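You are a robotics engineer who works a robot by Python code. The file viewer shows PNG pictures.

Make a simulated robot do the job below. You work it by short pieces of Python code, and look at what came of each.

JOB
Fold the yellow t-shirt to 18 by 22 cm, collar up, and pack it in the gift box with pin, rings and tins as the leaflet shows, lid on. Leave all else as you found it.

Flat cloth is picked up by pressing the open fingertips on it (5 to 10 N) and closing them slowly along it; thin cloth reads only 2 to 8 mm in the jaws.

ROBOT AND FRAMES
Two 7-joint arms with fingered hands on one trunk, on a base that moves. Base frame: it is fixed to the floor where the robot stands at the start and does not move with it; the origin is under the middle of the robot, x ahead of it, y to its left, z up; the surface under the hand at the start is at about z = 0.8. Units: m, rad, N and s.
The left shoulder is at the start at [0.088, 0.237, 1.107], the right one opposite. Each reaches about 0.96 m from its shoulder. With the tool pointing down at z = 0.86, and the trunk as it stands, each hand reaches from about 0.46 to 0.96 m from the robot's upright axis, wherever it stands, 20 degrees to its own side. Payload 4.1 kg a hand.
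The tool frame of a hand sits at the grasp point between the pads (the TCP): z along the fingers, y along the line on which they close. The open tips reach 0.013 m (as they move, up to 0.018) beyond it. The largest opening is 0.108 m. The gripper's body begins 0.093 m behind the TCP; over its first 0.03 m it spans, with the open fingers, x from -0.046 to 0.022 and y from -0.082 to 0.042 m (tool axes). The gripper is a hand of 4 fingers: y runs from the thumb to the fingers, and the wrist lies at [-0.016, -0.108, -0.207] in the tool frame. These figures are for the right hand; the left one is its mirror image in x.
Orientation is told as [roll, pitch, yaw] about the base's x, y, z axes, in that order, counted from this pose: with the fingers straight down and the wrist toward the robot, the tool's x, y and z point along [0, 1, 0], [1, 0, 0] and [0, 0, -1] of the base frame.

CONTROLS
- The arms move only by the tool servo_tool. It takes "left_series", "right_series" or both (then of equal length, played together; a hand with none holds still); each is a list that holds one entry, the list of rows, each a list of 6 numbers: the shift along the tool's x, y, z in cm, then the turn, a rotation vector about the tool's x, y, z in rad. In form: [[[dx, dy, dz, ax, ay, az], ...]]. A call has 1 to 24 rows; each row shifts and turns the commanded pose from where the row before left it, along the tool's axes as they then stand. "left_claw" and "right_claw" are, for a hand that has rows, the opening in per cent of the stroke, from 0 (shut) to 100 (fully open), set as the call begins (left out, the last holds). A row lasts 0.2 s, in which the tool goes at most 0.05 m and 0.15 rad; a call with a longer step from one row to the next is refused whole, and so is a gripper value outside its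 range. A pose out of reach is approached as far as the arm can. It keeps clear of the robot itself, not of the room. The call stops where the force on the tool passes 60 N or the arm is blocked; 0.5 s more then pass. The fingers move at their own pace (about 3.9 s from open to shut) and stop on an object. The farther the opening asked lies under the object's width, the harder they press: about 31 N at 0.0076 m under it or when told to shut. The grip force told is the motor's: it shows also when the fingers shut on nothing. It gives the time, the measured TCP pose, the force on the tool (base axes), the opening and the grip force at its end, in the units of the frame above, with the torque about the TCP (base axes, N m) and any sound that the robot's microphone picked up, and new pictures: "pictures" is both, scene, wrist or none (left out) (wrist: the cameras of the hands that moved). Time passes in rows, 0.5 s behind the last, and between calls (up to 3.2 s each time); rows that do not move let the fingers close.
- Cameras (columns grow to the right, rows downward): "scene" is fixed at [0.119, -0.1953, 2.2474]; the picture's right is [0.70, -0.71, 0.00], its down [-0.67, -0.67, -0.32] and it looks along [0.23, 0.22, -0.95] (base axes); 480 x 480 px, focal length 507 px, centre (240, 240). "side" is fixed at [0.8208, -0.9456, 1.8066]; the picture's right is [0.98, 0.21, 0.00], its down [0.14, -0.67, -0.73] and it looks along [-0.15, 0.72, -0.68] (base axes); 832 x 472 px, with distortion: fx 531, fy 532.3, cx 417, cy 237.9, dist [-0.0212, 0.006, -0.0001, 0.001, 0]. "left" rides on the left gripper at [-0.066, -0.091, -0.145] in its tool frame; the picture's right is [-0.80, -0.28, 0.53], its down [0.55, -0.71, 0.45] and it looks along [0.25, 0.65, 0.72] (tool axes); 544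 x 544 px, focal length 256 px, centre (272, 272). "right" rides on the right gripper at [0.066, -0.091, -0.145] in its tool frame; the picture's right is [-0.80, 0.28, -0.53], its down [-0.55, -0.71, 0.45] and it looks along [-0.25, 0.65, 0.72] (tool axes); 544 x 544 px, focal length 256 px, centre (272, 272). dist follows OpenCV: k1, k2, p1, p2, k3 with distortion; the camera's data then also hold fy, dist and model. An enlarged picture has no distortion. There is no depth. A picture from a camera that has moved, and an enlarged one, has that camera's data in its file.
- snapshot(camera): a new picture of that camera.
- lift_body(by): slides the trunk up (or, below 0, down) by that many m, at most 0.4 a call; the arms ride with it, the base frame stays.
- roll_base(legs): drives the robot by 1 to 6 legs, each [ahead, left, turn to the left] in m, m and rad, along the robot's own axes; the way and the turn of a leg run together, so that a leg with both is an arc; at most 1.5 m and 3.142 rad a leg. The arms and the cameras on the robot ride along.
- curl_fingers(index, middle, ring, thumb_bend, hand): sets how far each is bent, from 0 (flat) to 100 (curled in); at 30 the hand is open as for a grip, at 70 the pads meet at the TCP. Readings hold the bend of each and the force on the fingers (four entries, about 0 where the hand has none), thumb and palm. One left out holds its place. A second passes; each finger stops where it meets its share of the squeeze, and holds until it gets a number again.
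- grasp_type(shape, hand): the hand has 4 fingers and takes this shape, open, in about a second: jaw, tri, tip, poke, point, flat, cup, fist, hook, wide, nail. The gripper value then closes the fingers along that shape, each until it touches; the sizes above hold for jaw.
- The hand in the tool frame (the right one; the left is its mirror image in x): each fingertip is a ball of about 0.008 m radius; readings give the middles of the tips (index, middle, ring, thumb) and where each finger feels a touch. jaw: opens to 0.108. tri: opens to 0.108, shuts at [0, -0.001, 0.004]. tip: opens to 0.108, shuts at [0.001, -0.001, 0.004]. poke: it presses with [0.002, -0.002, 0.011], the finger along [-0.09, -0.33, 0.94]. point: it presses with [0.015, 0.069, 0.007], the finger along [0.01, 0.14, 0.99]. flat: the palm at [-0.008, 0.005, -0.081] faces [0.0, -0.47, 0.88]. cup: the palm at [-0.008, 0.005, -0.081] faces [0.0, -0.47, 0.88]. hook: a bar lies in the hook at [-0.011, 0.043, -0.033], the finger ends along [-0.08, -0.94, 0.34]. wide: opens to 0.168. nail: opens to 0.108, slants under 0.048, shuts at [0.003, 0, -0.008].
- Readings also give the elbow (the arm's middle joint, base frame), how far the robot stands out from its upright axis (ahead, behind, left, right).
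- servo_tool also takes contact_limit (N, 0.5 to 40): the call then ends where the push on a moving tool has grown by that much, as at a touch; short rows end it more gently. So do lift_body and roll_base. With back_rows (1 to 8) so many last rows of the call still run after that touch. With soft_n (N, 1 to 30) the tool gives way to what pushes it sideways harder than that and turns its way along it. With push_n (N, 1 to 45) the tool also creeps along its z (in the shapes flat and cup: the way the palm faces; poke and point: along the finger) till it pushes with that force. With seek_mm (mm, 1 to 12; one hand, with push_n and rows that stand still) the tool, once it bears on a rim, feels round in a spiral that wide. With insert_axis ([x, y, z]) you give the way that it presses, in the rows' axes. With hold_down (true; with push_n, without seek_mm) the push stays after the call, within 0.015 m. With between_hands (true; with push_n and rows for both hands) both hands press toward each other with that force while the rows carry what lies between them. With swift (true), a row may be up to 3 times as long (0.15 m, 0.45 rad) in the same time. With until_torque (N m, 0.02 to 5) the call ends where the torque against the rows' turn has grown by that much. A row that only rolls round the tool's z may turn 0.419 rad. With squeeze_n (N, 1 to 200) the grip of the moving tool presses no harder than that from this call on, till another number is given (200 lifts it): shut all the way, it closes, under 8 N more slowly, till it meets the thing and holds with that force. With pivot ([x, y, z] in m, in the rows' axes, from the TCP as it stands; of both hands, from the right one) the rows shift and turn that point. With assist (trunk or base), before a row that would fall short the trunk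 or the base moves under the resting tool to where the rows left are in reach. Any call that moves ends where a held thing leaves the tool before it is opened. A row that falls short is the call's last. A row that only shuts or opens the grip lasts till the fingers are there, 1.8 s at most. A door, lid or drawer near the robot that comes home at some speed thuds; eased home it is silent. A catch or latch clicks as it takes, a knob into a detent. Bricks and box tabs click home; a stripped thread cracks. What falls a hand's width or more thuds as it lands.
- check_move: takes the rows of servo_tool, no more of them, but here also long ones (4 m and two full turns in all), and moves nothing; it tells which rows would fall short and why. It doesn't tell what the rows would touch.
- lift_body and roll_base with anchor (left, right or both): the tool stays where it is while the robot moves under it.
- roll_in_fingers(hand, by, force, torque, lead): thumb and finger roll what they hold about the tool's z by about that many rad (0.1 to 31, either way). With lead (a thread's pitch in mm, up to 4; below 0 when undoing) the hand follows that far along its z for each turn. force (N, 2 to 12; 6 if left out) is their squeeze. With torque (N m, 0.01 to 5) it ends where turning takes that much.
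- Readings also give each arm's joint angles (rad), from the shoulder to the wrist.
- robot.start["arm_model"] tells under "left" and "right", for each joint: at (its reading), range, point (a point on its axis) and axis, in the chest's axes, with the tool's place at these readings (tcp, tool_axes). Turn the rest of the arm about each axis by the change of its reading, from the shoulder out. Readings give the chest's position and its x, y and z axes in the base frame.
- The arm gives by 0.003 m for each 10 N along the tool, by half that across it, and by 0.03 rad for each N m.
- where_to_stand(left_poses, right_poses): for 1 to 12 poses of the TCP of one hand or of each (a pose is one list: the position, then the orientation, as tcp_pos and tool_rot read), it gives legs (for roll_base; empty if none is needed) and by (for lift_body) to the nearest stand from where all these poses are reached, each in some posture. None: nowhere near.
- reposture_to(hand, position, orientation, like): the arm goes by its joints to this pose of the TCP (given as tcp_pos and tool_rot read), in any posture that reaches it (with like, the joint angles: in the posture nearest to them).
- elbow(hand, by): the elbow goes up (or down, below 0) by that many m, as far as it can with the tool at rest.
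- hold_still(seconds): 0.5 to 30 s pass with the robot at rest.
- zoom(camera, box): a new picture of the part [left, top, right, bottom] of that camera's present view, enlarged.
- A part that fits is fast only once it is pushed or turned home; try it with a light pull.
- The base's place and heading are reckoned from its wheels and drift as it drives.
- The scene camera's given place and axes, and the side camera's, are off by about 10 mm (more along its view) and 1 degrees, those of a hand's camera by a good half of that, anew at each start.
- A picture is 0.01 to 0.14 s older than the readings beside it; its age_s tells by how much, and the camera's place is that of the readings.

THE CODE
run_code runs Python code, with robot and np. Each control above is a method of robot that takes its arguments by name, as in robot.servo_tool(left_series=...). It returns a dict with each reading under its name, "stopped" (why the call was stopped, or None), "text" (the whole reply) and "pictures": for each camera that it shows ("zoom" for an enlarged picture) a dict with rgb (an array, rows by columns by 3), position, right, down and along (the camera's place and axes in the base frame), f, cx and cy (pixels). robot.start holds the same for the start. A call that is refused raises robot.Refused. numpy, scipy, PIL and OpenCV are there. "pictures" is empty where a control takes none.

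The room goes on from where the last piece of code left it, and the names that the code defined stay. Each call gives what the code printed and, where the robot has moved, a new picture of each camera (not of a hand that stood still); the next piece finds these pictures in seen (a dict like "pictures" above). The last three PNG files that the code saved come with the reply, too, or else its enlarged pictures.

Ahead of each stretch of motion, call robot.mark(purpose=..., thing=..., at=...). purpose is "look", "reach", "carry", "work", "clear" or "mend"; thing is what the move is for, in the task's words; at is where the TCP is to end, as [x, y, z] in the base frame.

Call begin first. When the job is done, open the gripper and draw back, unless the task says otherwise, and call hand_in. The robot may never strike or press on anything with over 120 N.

Request:
begin()

```text
The code runs in /workdir/runs/start0.
time_s: 0.0
left_tcp_pos: [0.6348, 0.2904, 0.9826]
left_tool_rot: [0.002, 0.0, -0.002]
left_ft_force: [0.0, 0.0, 0.0]
left_moment: [0.0, 0.0, 0.0]
left_opening: 0.1075
left_grip_force: 0.1
left_shape: jaw
left_bend: [30.0, 30.0, 30.0, 30.0]
left_finger forces: [0.0, 0.0, 0.1, 0.0, 0.0, 0.1]
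left_fingertips: [[-0.009, 0.0607, 0.0035], [0.0097, 0.0608, 0.0041], [0.0282, 0.0613, -0.0003], [0.0067, -0.0611, 0.0026]]
left_joint angles: [0.939, 1.178, -0.637, 2.161, 1.023, -1.545, 1.045]
left_elbow: [0.312, 0.546, 1.064]
right_tcp_pos: [0.6065, -0.2582, 1.035]
right_tool_rot: [0.0, 0.002, 0.0]
right_ft_force: [0.0, 0.0, 0.0]
right_moment: [0.0, 0.0, 0.0]
right_opening: 0.1078
right_grip_force: 0.0
right_shape: jaw
right_bend: [30.0, 30.0, 30.0, 30.0]
right_finger forces: [0.1, 0.2, 0.1, 0.0, 0.0, 0.1]
right_fingertips: [[0.0096, 0.0607, 0.0036], [-0.011, 0.0621, 0.0035], [-0.0278, 0.0618, -0.0001], [-0.007, -0.0608, 0.0025]]
right_joint angles: [1.105, 1.161, -0.496, 1.868, -1.972, 1.656, -2.367]
right_elbow: [0.335, -0.531, 1.104]
trunk travel left (down, up): [-0.605, 0.335]
robot x, y, heading: [-0.0007, 0.004, 0.0]
stands out: [0.72, 0.29, 0.62, 0.61]
chest position: [0.0045, 0.0001, 1.0983]
chest axes: [[1.0, 0.0, -0.0041], [0.0, 1.0, 0.0], [0.0041, 0.0, 1.0]]
at 0 s; pictures: scene, right, left, side
```

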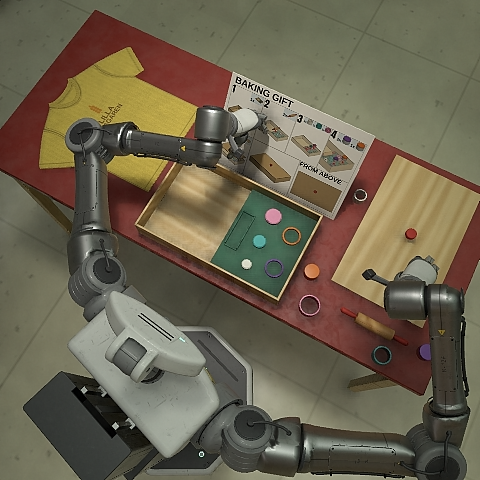

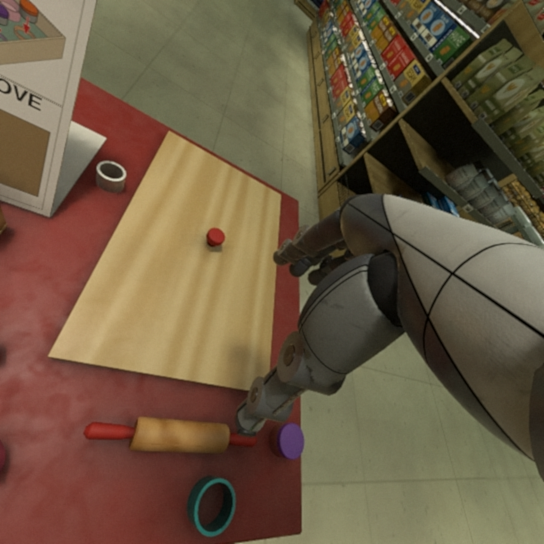

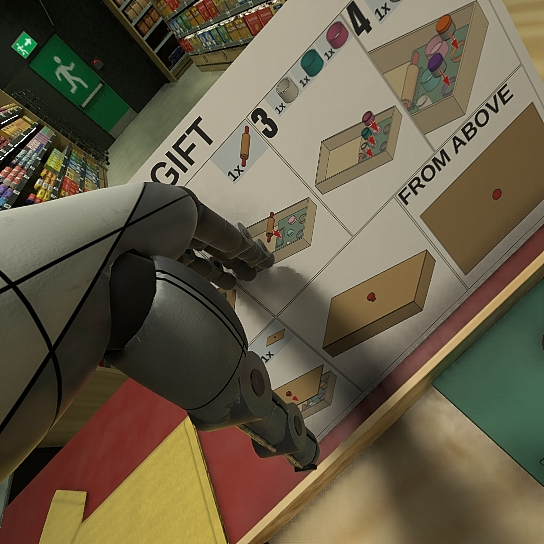

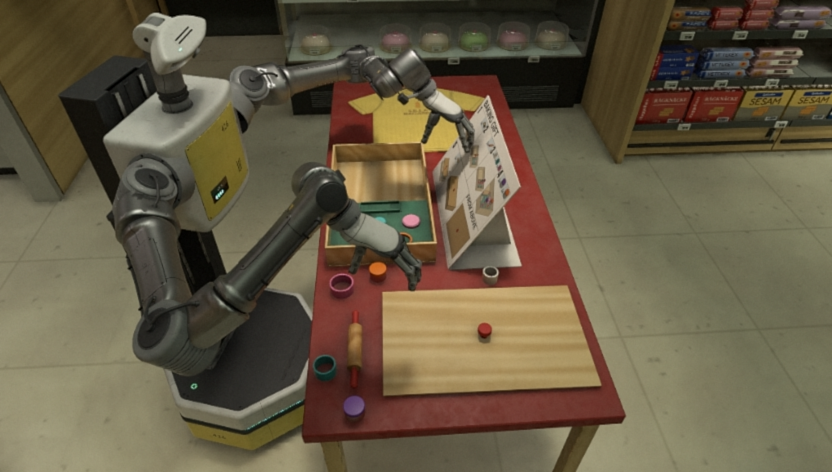

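```python
from PIL import Image
import cv2, json
print(robot.start.keys())
for k,v in robot.start['pictures'].items():
    print(k,{a:(b if a!='rgb' else b.shape) for a,b in v.items()})
print(robot.start['arm_model'])
def save(p,name): Image.fromarray(p['rgb'] if isinstance(p,dict) else p).save(name)
z1=robot.zoom(camera='scene',box=[215,65,385,235])['pictures']['zoom']; save(z1,'a.png')
z2=robot.zoom(camera='scene',box=[130,150,330,350])['pictures']['zoom']; save(z2,'b.png')
z3=robot.zoom(camera='scene',box=[20,20,220,220])['pictures']['zoom']; save(z3,'c.png')
print({a:(b if a!='rgb' else b.shape) for a,b in z1.items()})
```

```text
dict_keys(['stopped', 'text', 'time_s', 'left_tcp_pos', 'left_tool_rot', 'left_ft_force', 'left_moment', 'left_opening', 'left_grip_force', 'left_shape', 'left_bend', 'left_finger forces', 'left_fingertips', 'left_joint angles', 'left_elbow', 'right_tcp_pos', 'right_tool_rot', 'right_ft_force', 'right_moment', 'right_opening', 'right_grip_force', 'right_shape', 'right_bend', 'right_finger forces', 'right_fingertips', 'right_joint angles', 'right_elbow', 'trunk travel left (down, up)', 'robot x, y, heading', 'stands out', 'chest position', 'chest axes', 'pictures', 'arm_model'])
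scene {'position': array([ 0.119 , -0.1953,  2.2474]), 'right': array([ 0.7028, -0.7114,  0.    ]), 'down': array([-0.6742, -0.6661, -0.3189]), 'along': array([ 0.2269,  0.2241, -0.9478]), 'f': 507.0, 'cx': 240.0, 'cy': 240.0, 'age_s': 0.038, 'rgb': (480, 480, 3)}
right {'position': array([ 0.5153, -0.1922,  1.1795]), 'right': array([ 0.2824, -0.7989,  0.5311]), 'down': array([-0.7058, -0.548 , -0.449 ]), 'along': array([ 0.6497, -0.2481, -0.7186]), 'f': 256.5, 'cx': 272.0, 'cy': 272.0, 'age_s': 0.023, 'rgb': (544, 544, 3)}
left {'position': array([0.5428, 0.2249, 1.1271]), 'right': array([-0.2827, -0.7962, -0.5349]), 'down': array([-0.7044,  0.5509, -0.4477]), 'along': array([ 0.6511,  0.2502, -0.7166]), 'f': 256.5, 'cx': 272.0, 'cy': 272.0, 'age_s': 0.03, 'rgb': (544, 544, 3)}
side {'position': array([ 0.8208, -0.9456,  1.8066]), 'right': array([0.9775, 0.2111, 0.    ]), 'down': array([ 0.1437, -0.6652, -0.7327]), 'along': array([-0.1547,  0.7162, -0.6806]), 'f': 531.0, 'cx': 417.0, 'cy': 237.9, 'fy': 532.3, 'dist': array([-0.0212,  0.006 , -0.0001,  0.001 ,  0.    ]), 'model': 'radial', 'age_s': 0.031, 'rgb': (472, 832, 3)}
{'left': {'at': [0.93951, 1.17757, -0.63687, 2.16037, 1.02276, -1.54427, 1.04493], 'range': [[-1.15192, 2.96706], [-0.40143, 2.56563], [-2.56563, 2.56563], [0.03491, 2.51327], [-2.86234, 2.86234], [-2.00713, 2.00713], [-3.00197, 3.00197]], 'point': [[0.0655, 0.1656, 0.0006], [0.0831, 0.2366, 0.0092], [0.1424, 0.3338, -0.0059], [0.3073, 0.5456, -0.0329], [0.3793, 0.468, -0.002], [0.5169, 0.3064, 0.0959], [0.5503, 0.3064, 0.0522]], 'axis': [[0.0012, -0.9553, -0.2956], [0.587, -0.2386, 0.7736], [-0.5164, -0.8463, 0.1308], [0.1521, -0.241, -0.9585], [-0.4133, 0.8654, -0.2832], [-0.687, -0.5005, -0.5268], [-0.6084, -0.0003, 0.7937]], 'slides': [False, False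, False, False, False, False, False], 'tcp': [0.6268, 0.2903, -0.1102], 'tool_axes': [[0.0013, 1.0, 0.0013], [1.0, -0.0013, 0.0082], [0.0082, 0.0013, -1.0]]}, 'right': {'at': [1.10497, 1.15995, -0.49602, 1.86663, -1.97152, 1.65667, -2.36667], 'range': [[-1.15192, 2.96706], [-0.40143, 2.56563], [-2.56563, 2.56563], [0.03491, 2.51327], [-2.86234, 2.86234], [-2.00713, 2.00713], [-3.00197, 3.00197]], 'point': [[0.0655, -0.1657, 0.0006], [0.0849, -0.2358, 0.0121], [0.1519, -0.3289, 0.0059], [0.3307, -0.531, 0.0075], [0.4092, -0.4774, 0.0634], [0.4884, -0.2745, 0.1482], [0.5218, -0.2745, 0.1045]], 'axis': [[-0.0012, -0.9554, 0.2955], [-0.4458, -0.264, -0.8554], [0.5831, -0.8106, -0.0537], [-0.3852, -0.3341, 0.8602], [0.5142, 0.6964, 0.5007], [-0.5554, 0.7152, -0.4243], [0.607, -0.0001, -0.7947]], 'slides': [False, False, False, False, False, False, False], 'tcp': [0.598, -0.2583, -0.0581], 'tool_axes': [[0.0008, 1.0, 0.0005], [1.0, -0.0008, 0.0066], [0.0066, 0.0005, -1.0]]}}
{'position': array([ 0.119 , -0.1953,  2.2474]), 'right': array([ 0.7028, -0.7114,  0.    ]), 'down': array([-0.6742, -0.6661, -0.3189]), 'along': array([ 0.2269,  0.2241, -0.9478]), 'f': 1431.4, 'cx': 70.6, 'cy': 494.1, 'age_s': 0.038, 'rgb': (480, 480, 3)}
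at 0 s; pictures: a.png, b.png, c.png
```

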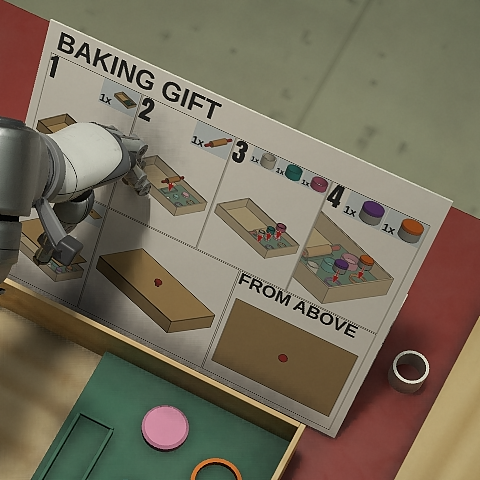

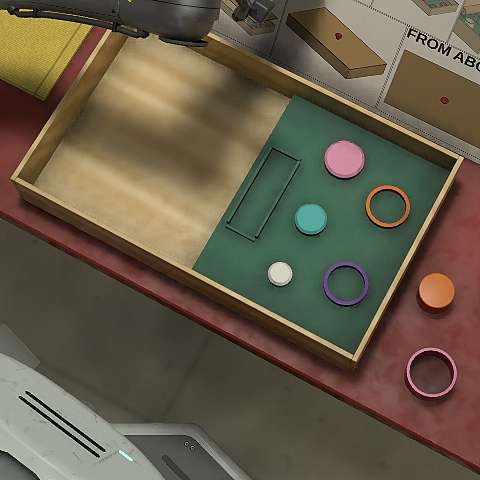

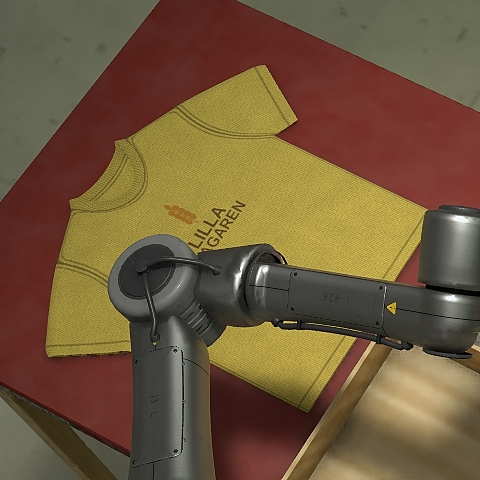

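```python
def zoom(cam,box,name=None):
    p=robot.zoom(camera=cam,box=box)['pictures']['zoom']
    if name: save(p,name)
    return p
def tile(ps,name,cols=2):
    ims=[p['rgb'] if isinstance(p,dict) else p for p in ps]
    h=max(i.shape[0] for i in ims); w=max(i.shape[1] for i in ims)
    rows=(len(ims)+cols-1)//cols
    o=np.zeros((rows*h,cols*w,3),np.uint8)
    for k,i in enumerate(ims):
        o[(k//cols)*h:(k//cols)*h+i.shape[0],(k%cols)*w:(k%cols)*w+i.shape[1]]=i
    save(o,name)
tile([zoom('left',[210,110,330,230]),zoom('left',[220,180,340,300]),zoom('left',[260,20,400,160]),zoom('left',[300,90,420,210])],'a.png')
tile([zoom('left',[350,0,490,140]),zoom('left',[240,310,360,430]),zoom('left',[310,230,450,370]),zoom('left',[390,90,544,280])],'b.png')
tile([zoom('scene',[215,70,295,150]),zoom('scene',[275,105,355,185]),zoom('scene',[300,120,380,200]),zoom('side',[420,80,540,280])],'c.png')
```

```text
at 0 s; pictures: a.png, b.png, c.png
```

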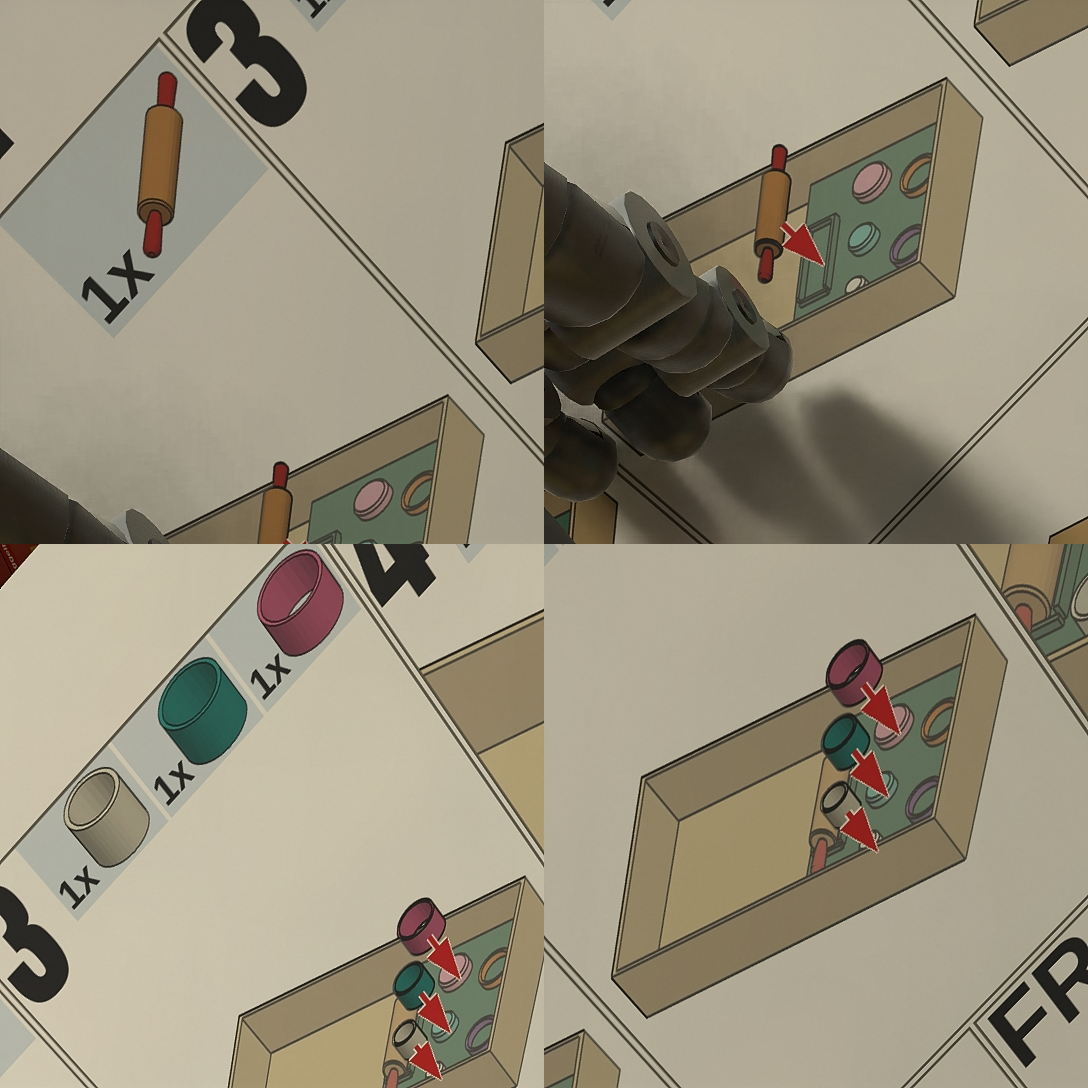

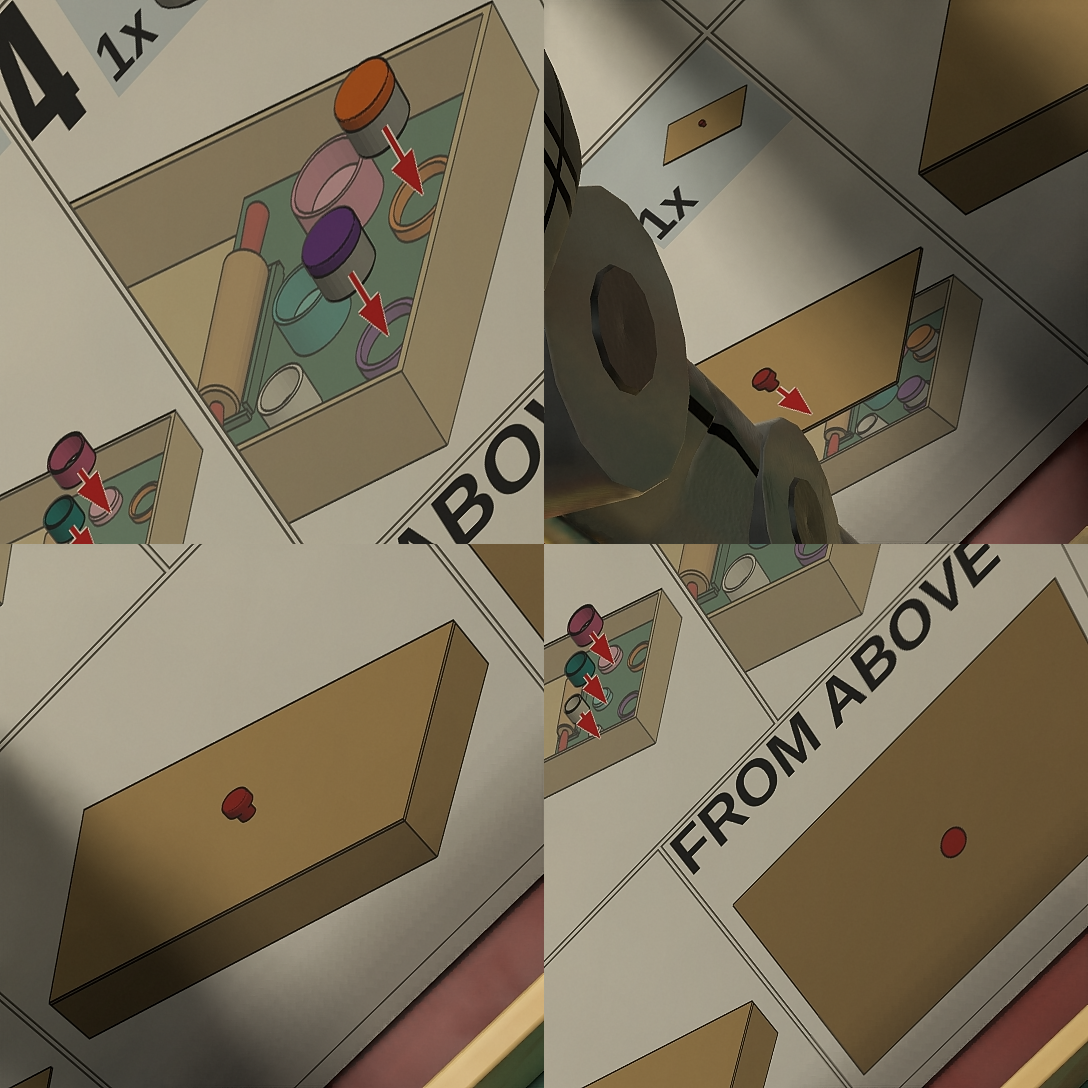

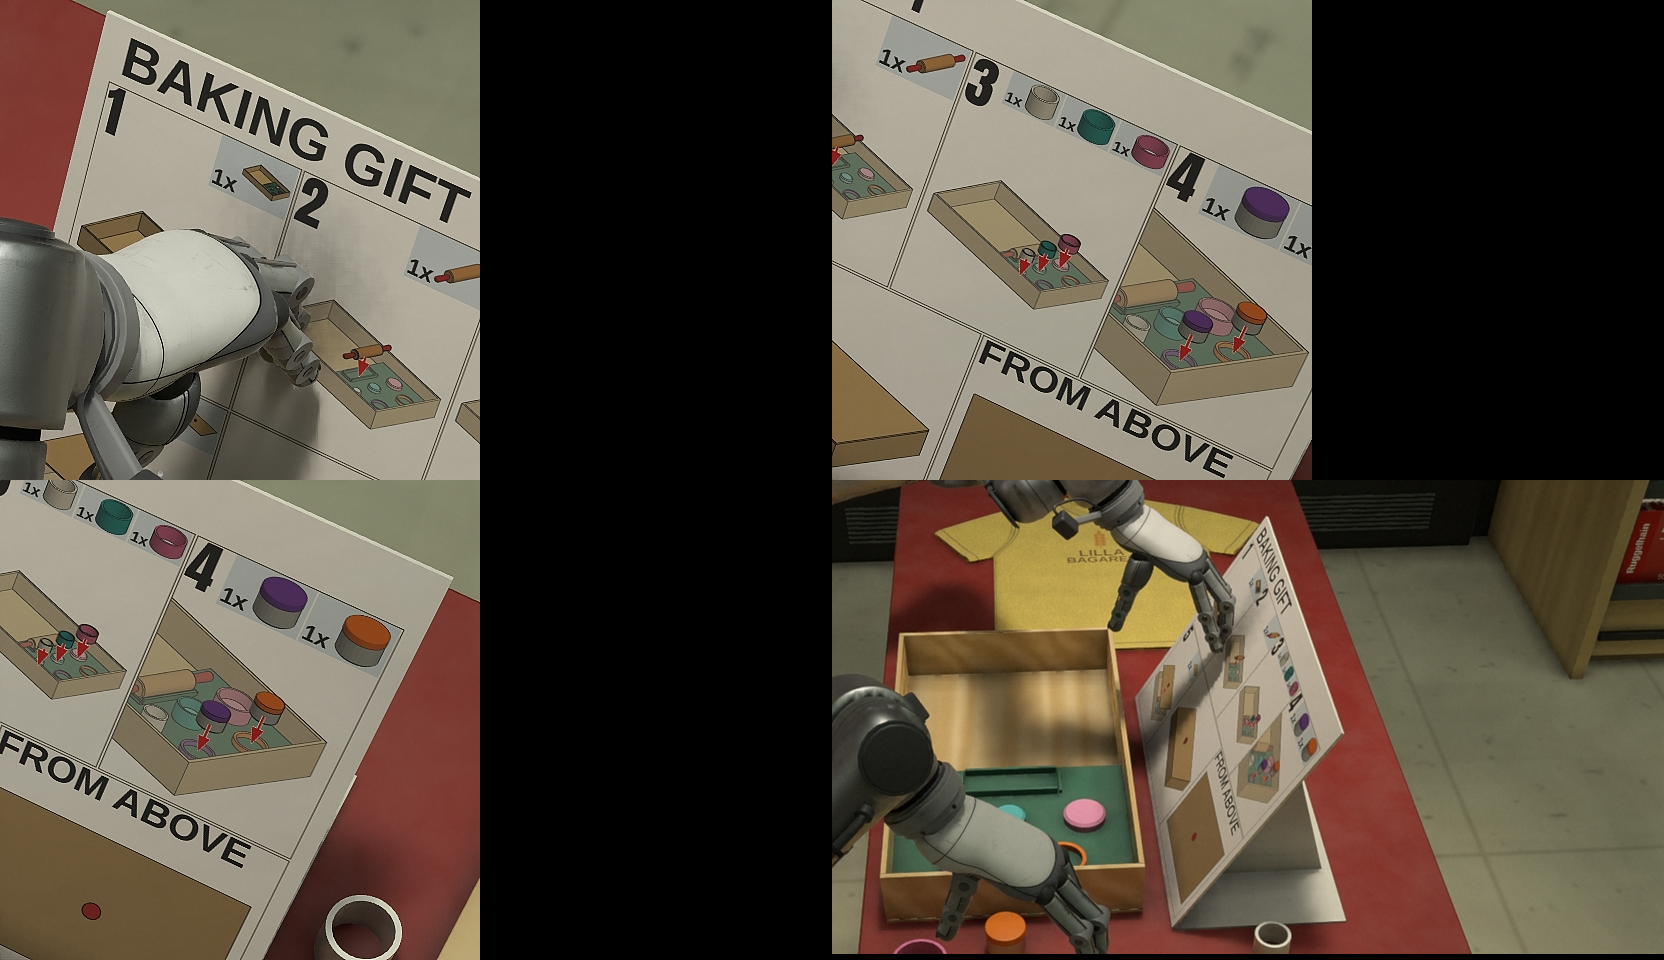

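```python
np.set_printoptions(precision=4,suppress=True)
from scipy.spatial.transform import Rotation as Rot
from scipy.optimize import least_squares
def ray(p,u,v):
    if 'dist' in p and p.get('dist') is not None:
        K=np.array([[p['f'],0,p['cx']],[0,p.get('fy',p['f']),p['cy']],[0,0,1.]])
        x,y=cv2.undistortPoints(np.array([[[u,v]]],float),K,np.array(p['dist'],float))[0,0]
    else:
        x,y=(u-p['cx'])/p['f'],(v-p['cy'])/p['f']
    d=np.array(p['right'])*x+np.array(p['down'])*y+np.array(p['along'])
    return np.array(p['position']),d/np.linalg.norm(d)
def unp(p,u,v,z):
    o,d=ray(p,u,v); return o+d*(z-o[2])/d[2]
def proj(p,X):
    X=np.atleast_2d(X)-np.array(p['position'])
    z=X@np.array(p['along']); x=X@np.array(p['right'])/z; y=X@np.array(p['down'])/z
    if 'dist' in p and p.get('dist') is not None:
        k1,k2,p1,p2,k3=p['dist']; r2=x*x+y*y; f=1+k1*r2+k2*r2*r2+k3*r2**3
        x,y=x*f+2*p1*x*y+p2*(r2+2*x*x),y*f+p1*(r2+2*y*y)+2*p2*x*y
    return np.stack([x*p['f']+p['cx'],y*p.get('fy',p['f'])+p['cy']],-1)
def tri(obs):
    A=np.zeros((3,3));b=np.zeros(3); rs=[]
    for p,u,v in obs:
        o,d=ray(p,u,v); M=np.eye(3)-np.outer(d,d); A+=M; b+=M@o; rs.append((o,M))
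    X=np.linalg.solve(A,b)
    return X,[round(float(np.linalg.norm(M@(X-o))),4) for o,M in rs]
S0=robot.start['pictures']
def big(p,name,k=2):
    save(cv2.resize(p['rgb'],None,fx=k,fy=k,interpolation=cv2.INTER_CUBIC),name)
zs1=zoom('side',[290,240,630,450]); big(zs1,'a.png',1.5)
zs2=zoom('side',[310,60,530,185]); big(zs2,'b.png',1.5)
zc1=zoom('scene',[280,150,480,400]); big(zc1,'c.png',2)
print(zs1['rgb'].shape,zs2['rgb'].shape,zc1['rgb'].shape)
```

```text
(474, 832, 3) (474, 832, 3) (480, 480, 3)
at 0 s; pictures: a.png, b.png, c.png
```

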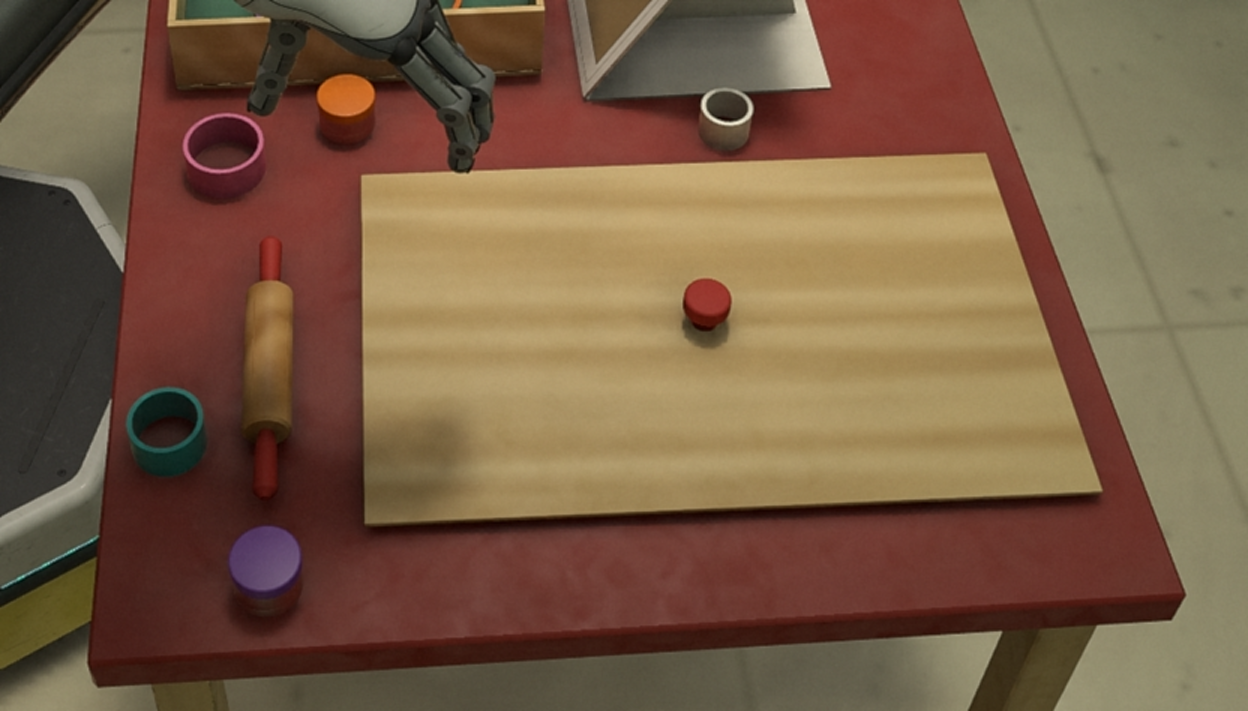

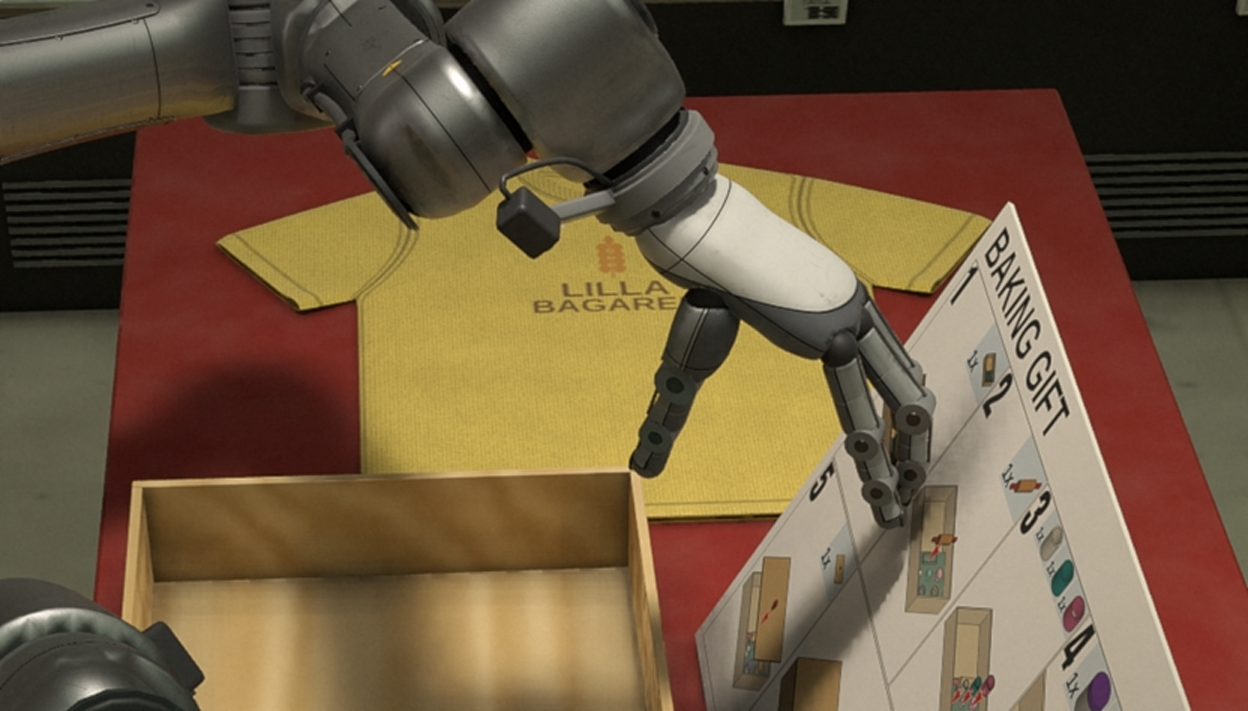

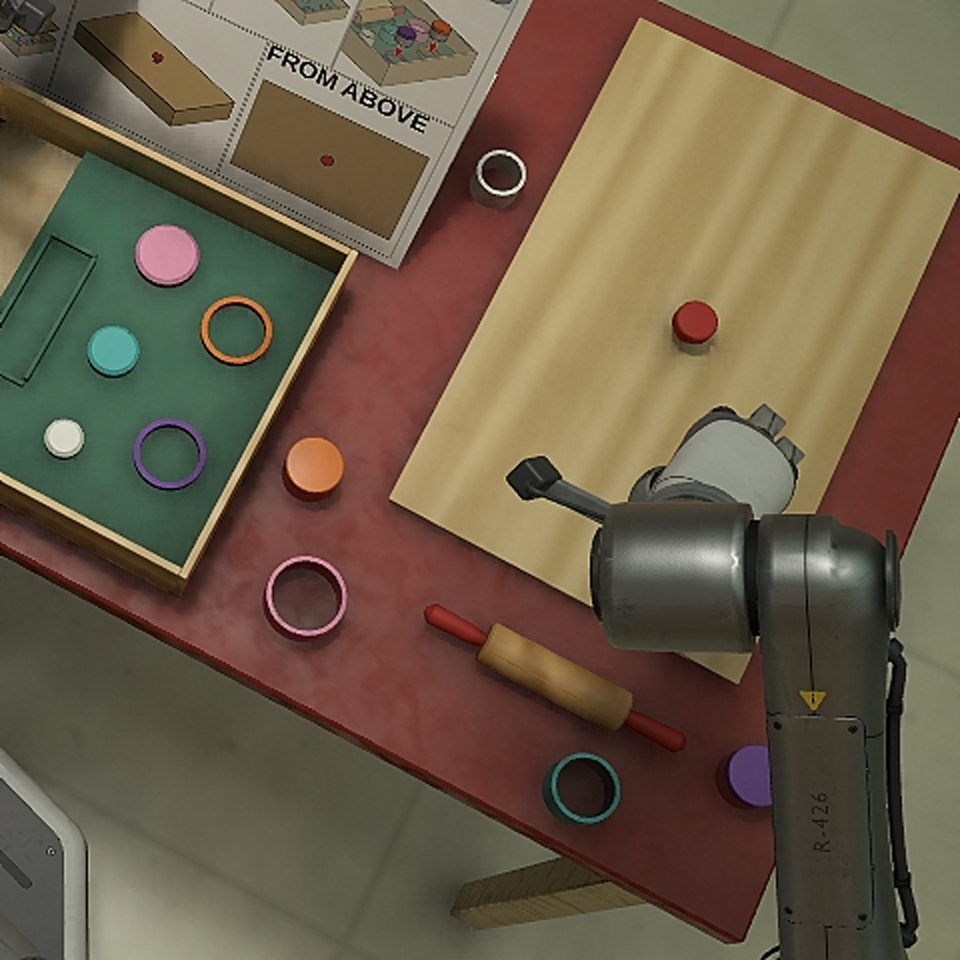

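```python
zr1=zoom('right',[30,100,330,400]); big(zr1,'a.png',2)
zr2=zoom('right',[60,300,304,544]); big(zr2,'b.png',2)
zl1=zoom('left',[20,290,274,544]); big(zl1,'c.png',2)
```

```text
at 0 s; pictures: a.png, b.png, c.png
```

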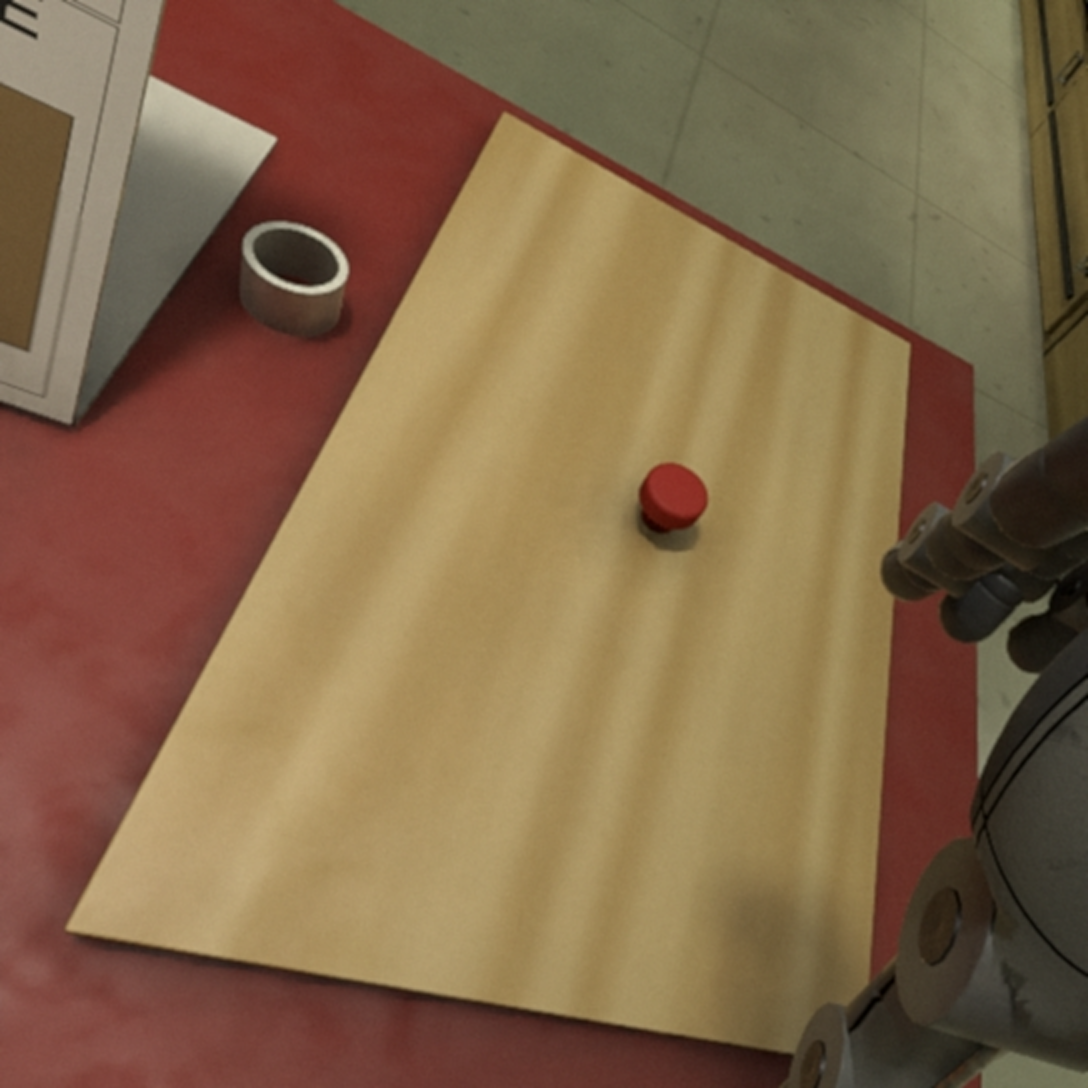

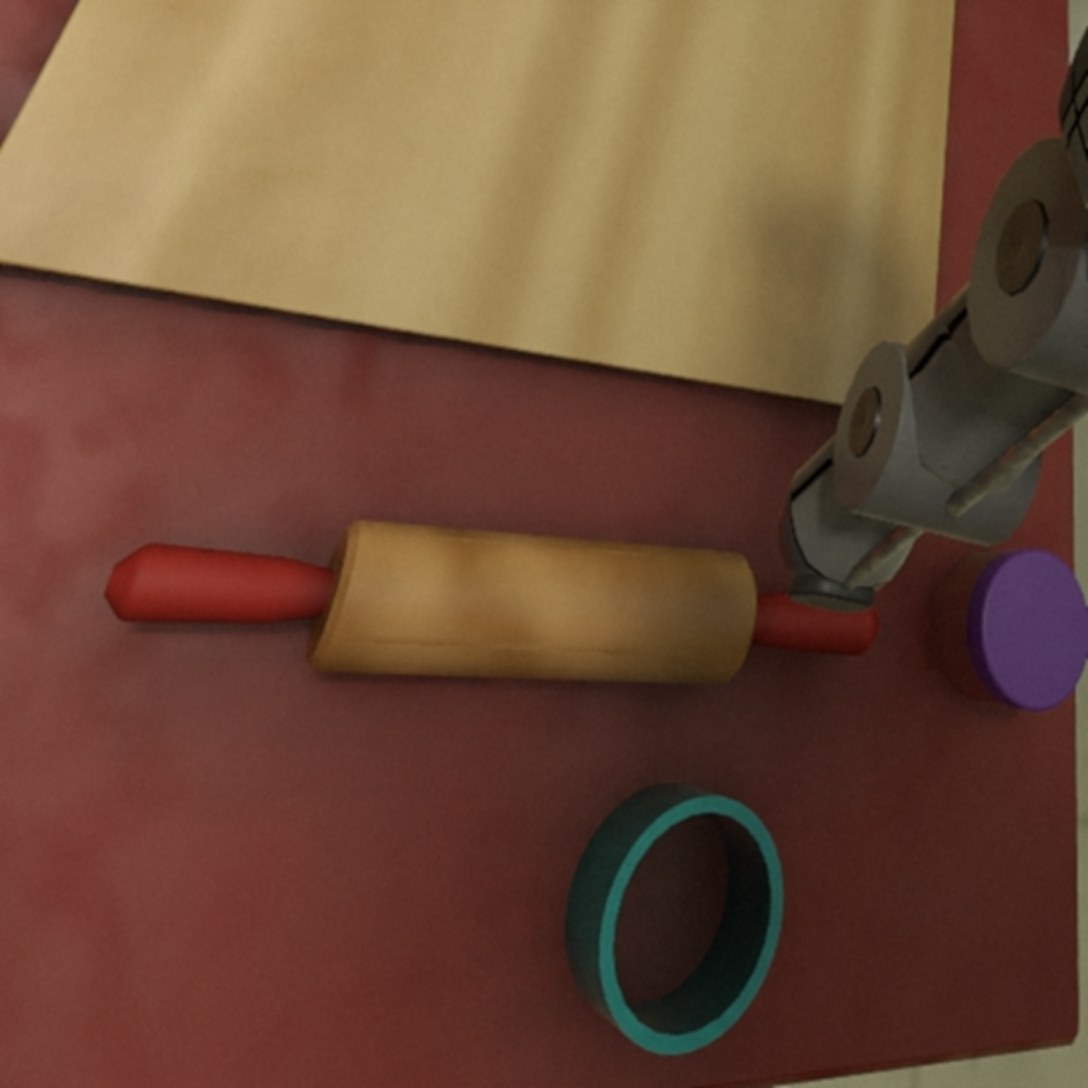

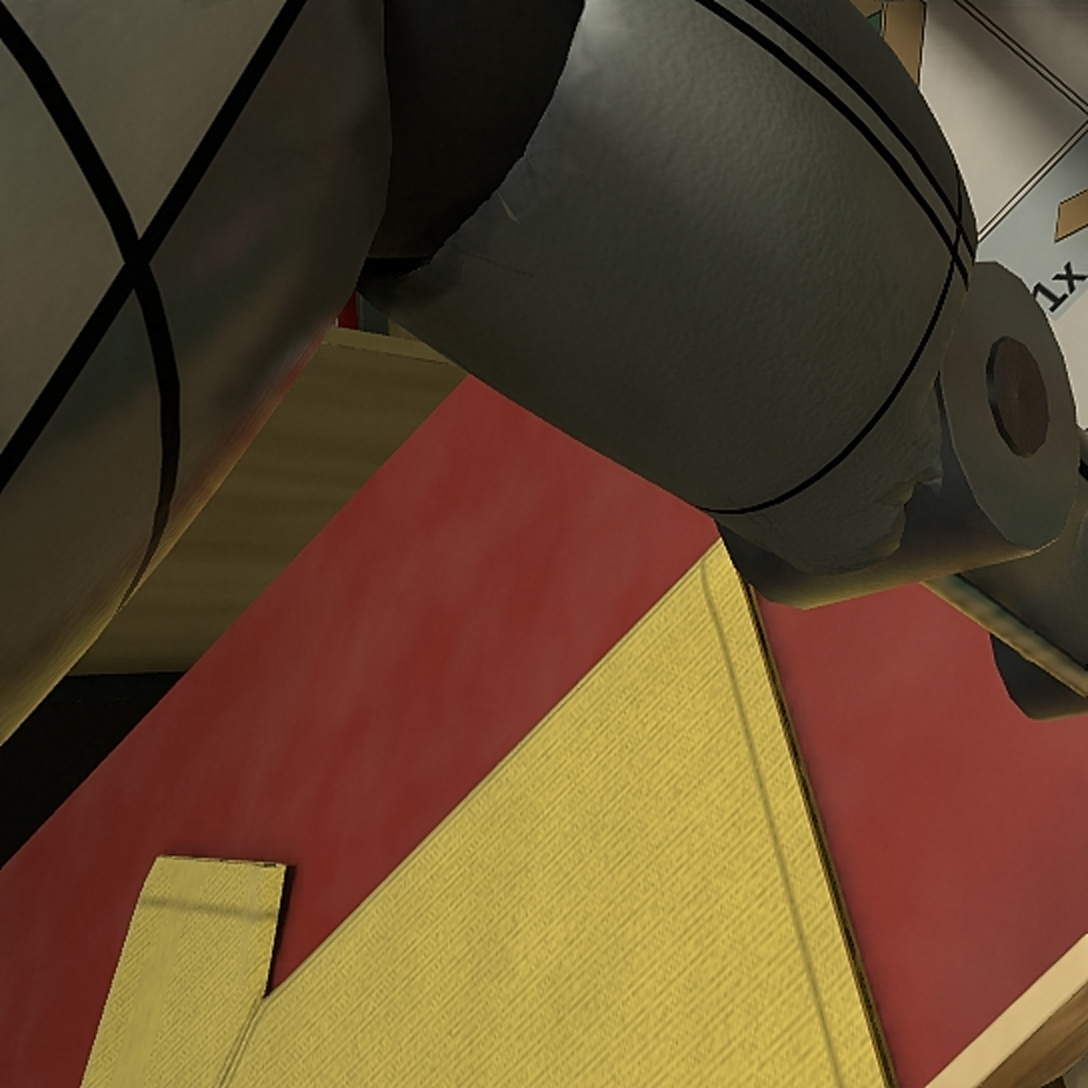

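```python
zc2=zoom('scene',[0,0,240,240]); big(zc2,'a.png',2.5)
zc3=zoom('scene',[130,140,335,345]); big(zc3,'b.png',2.5)
zs3=zoom('side',[300,135,560,300]); big(zs3,'c.png',1.5)
```

```text
at 0 s; pictures: a.png, b.png, c.png
```

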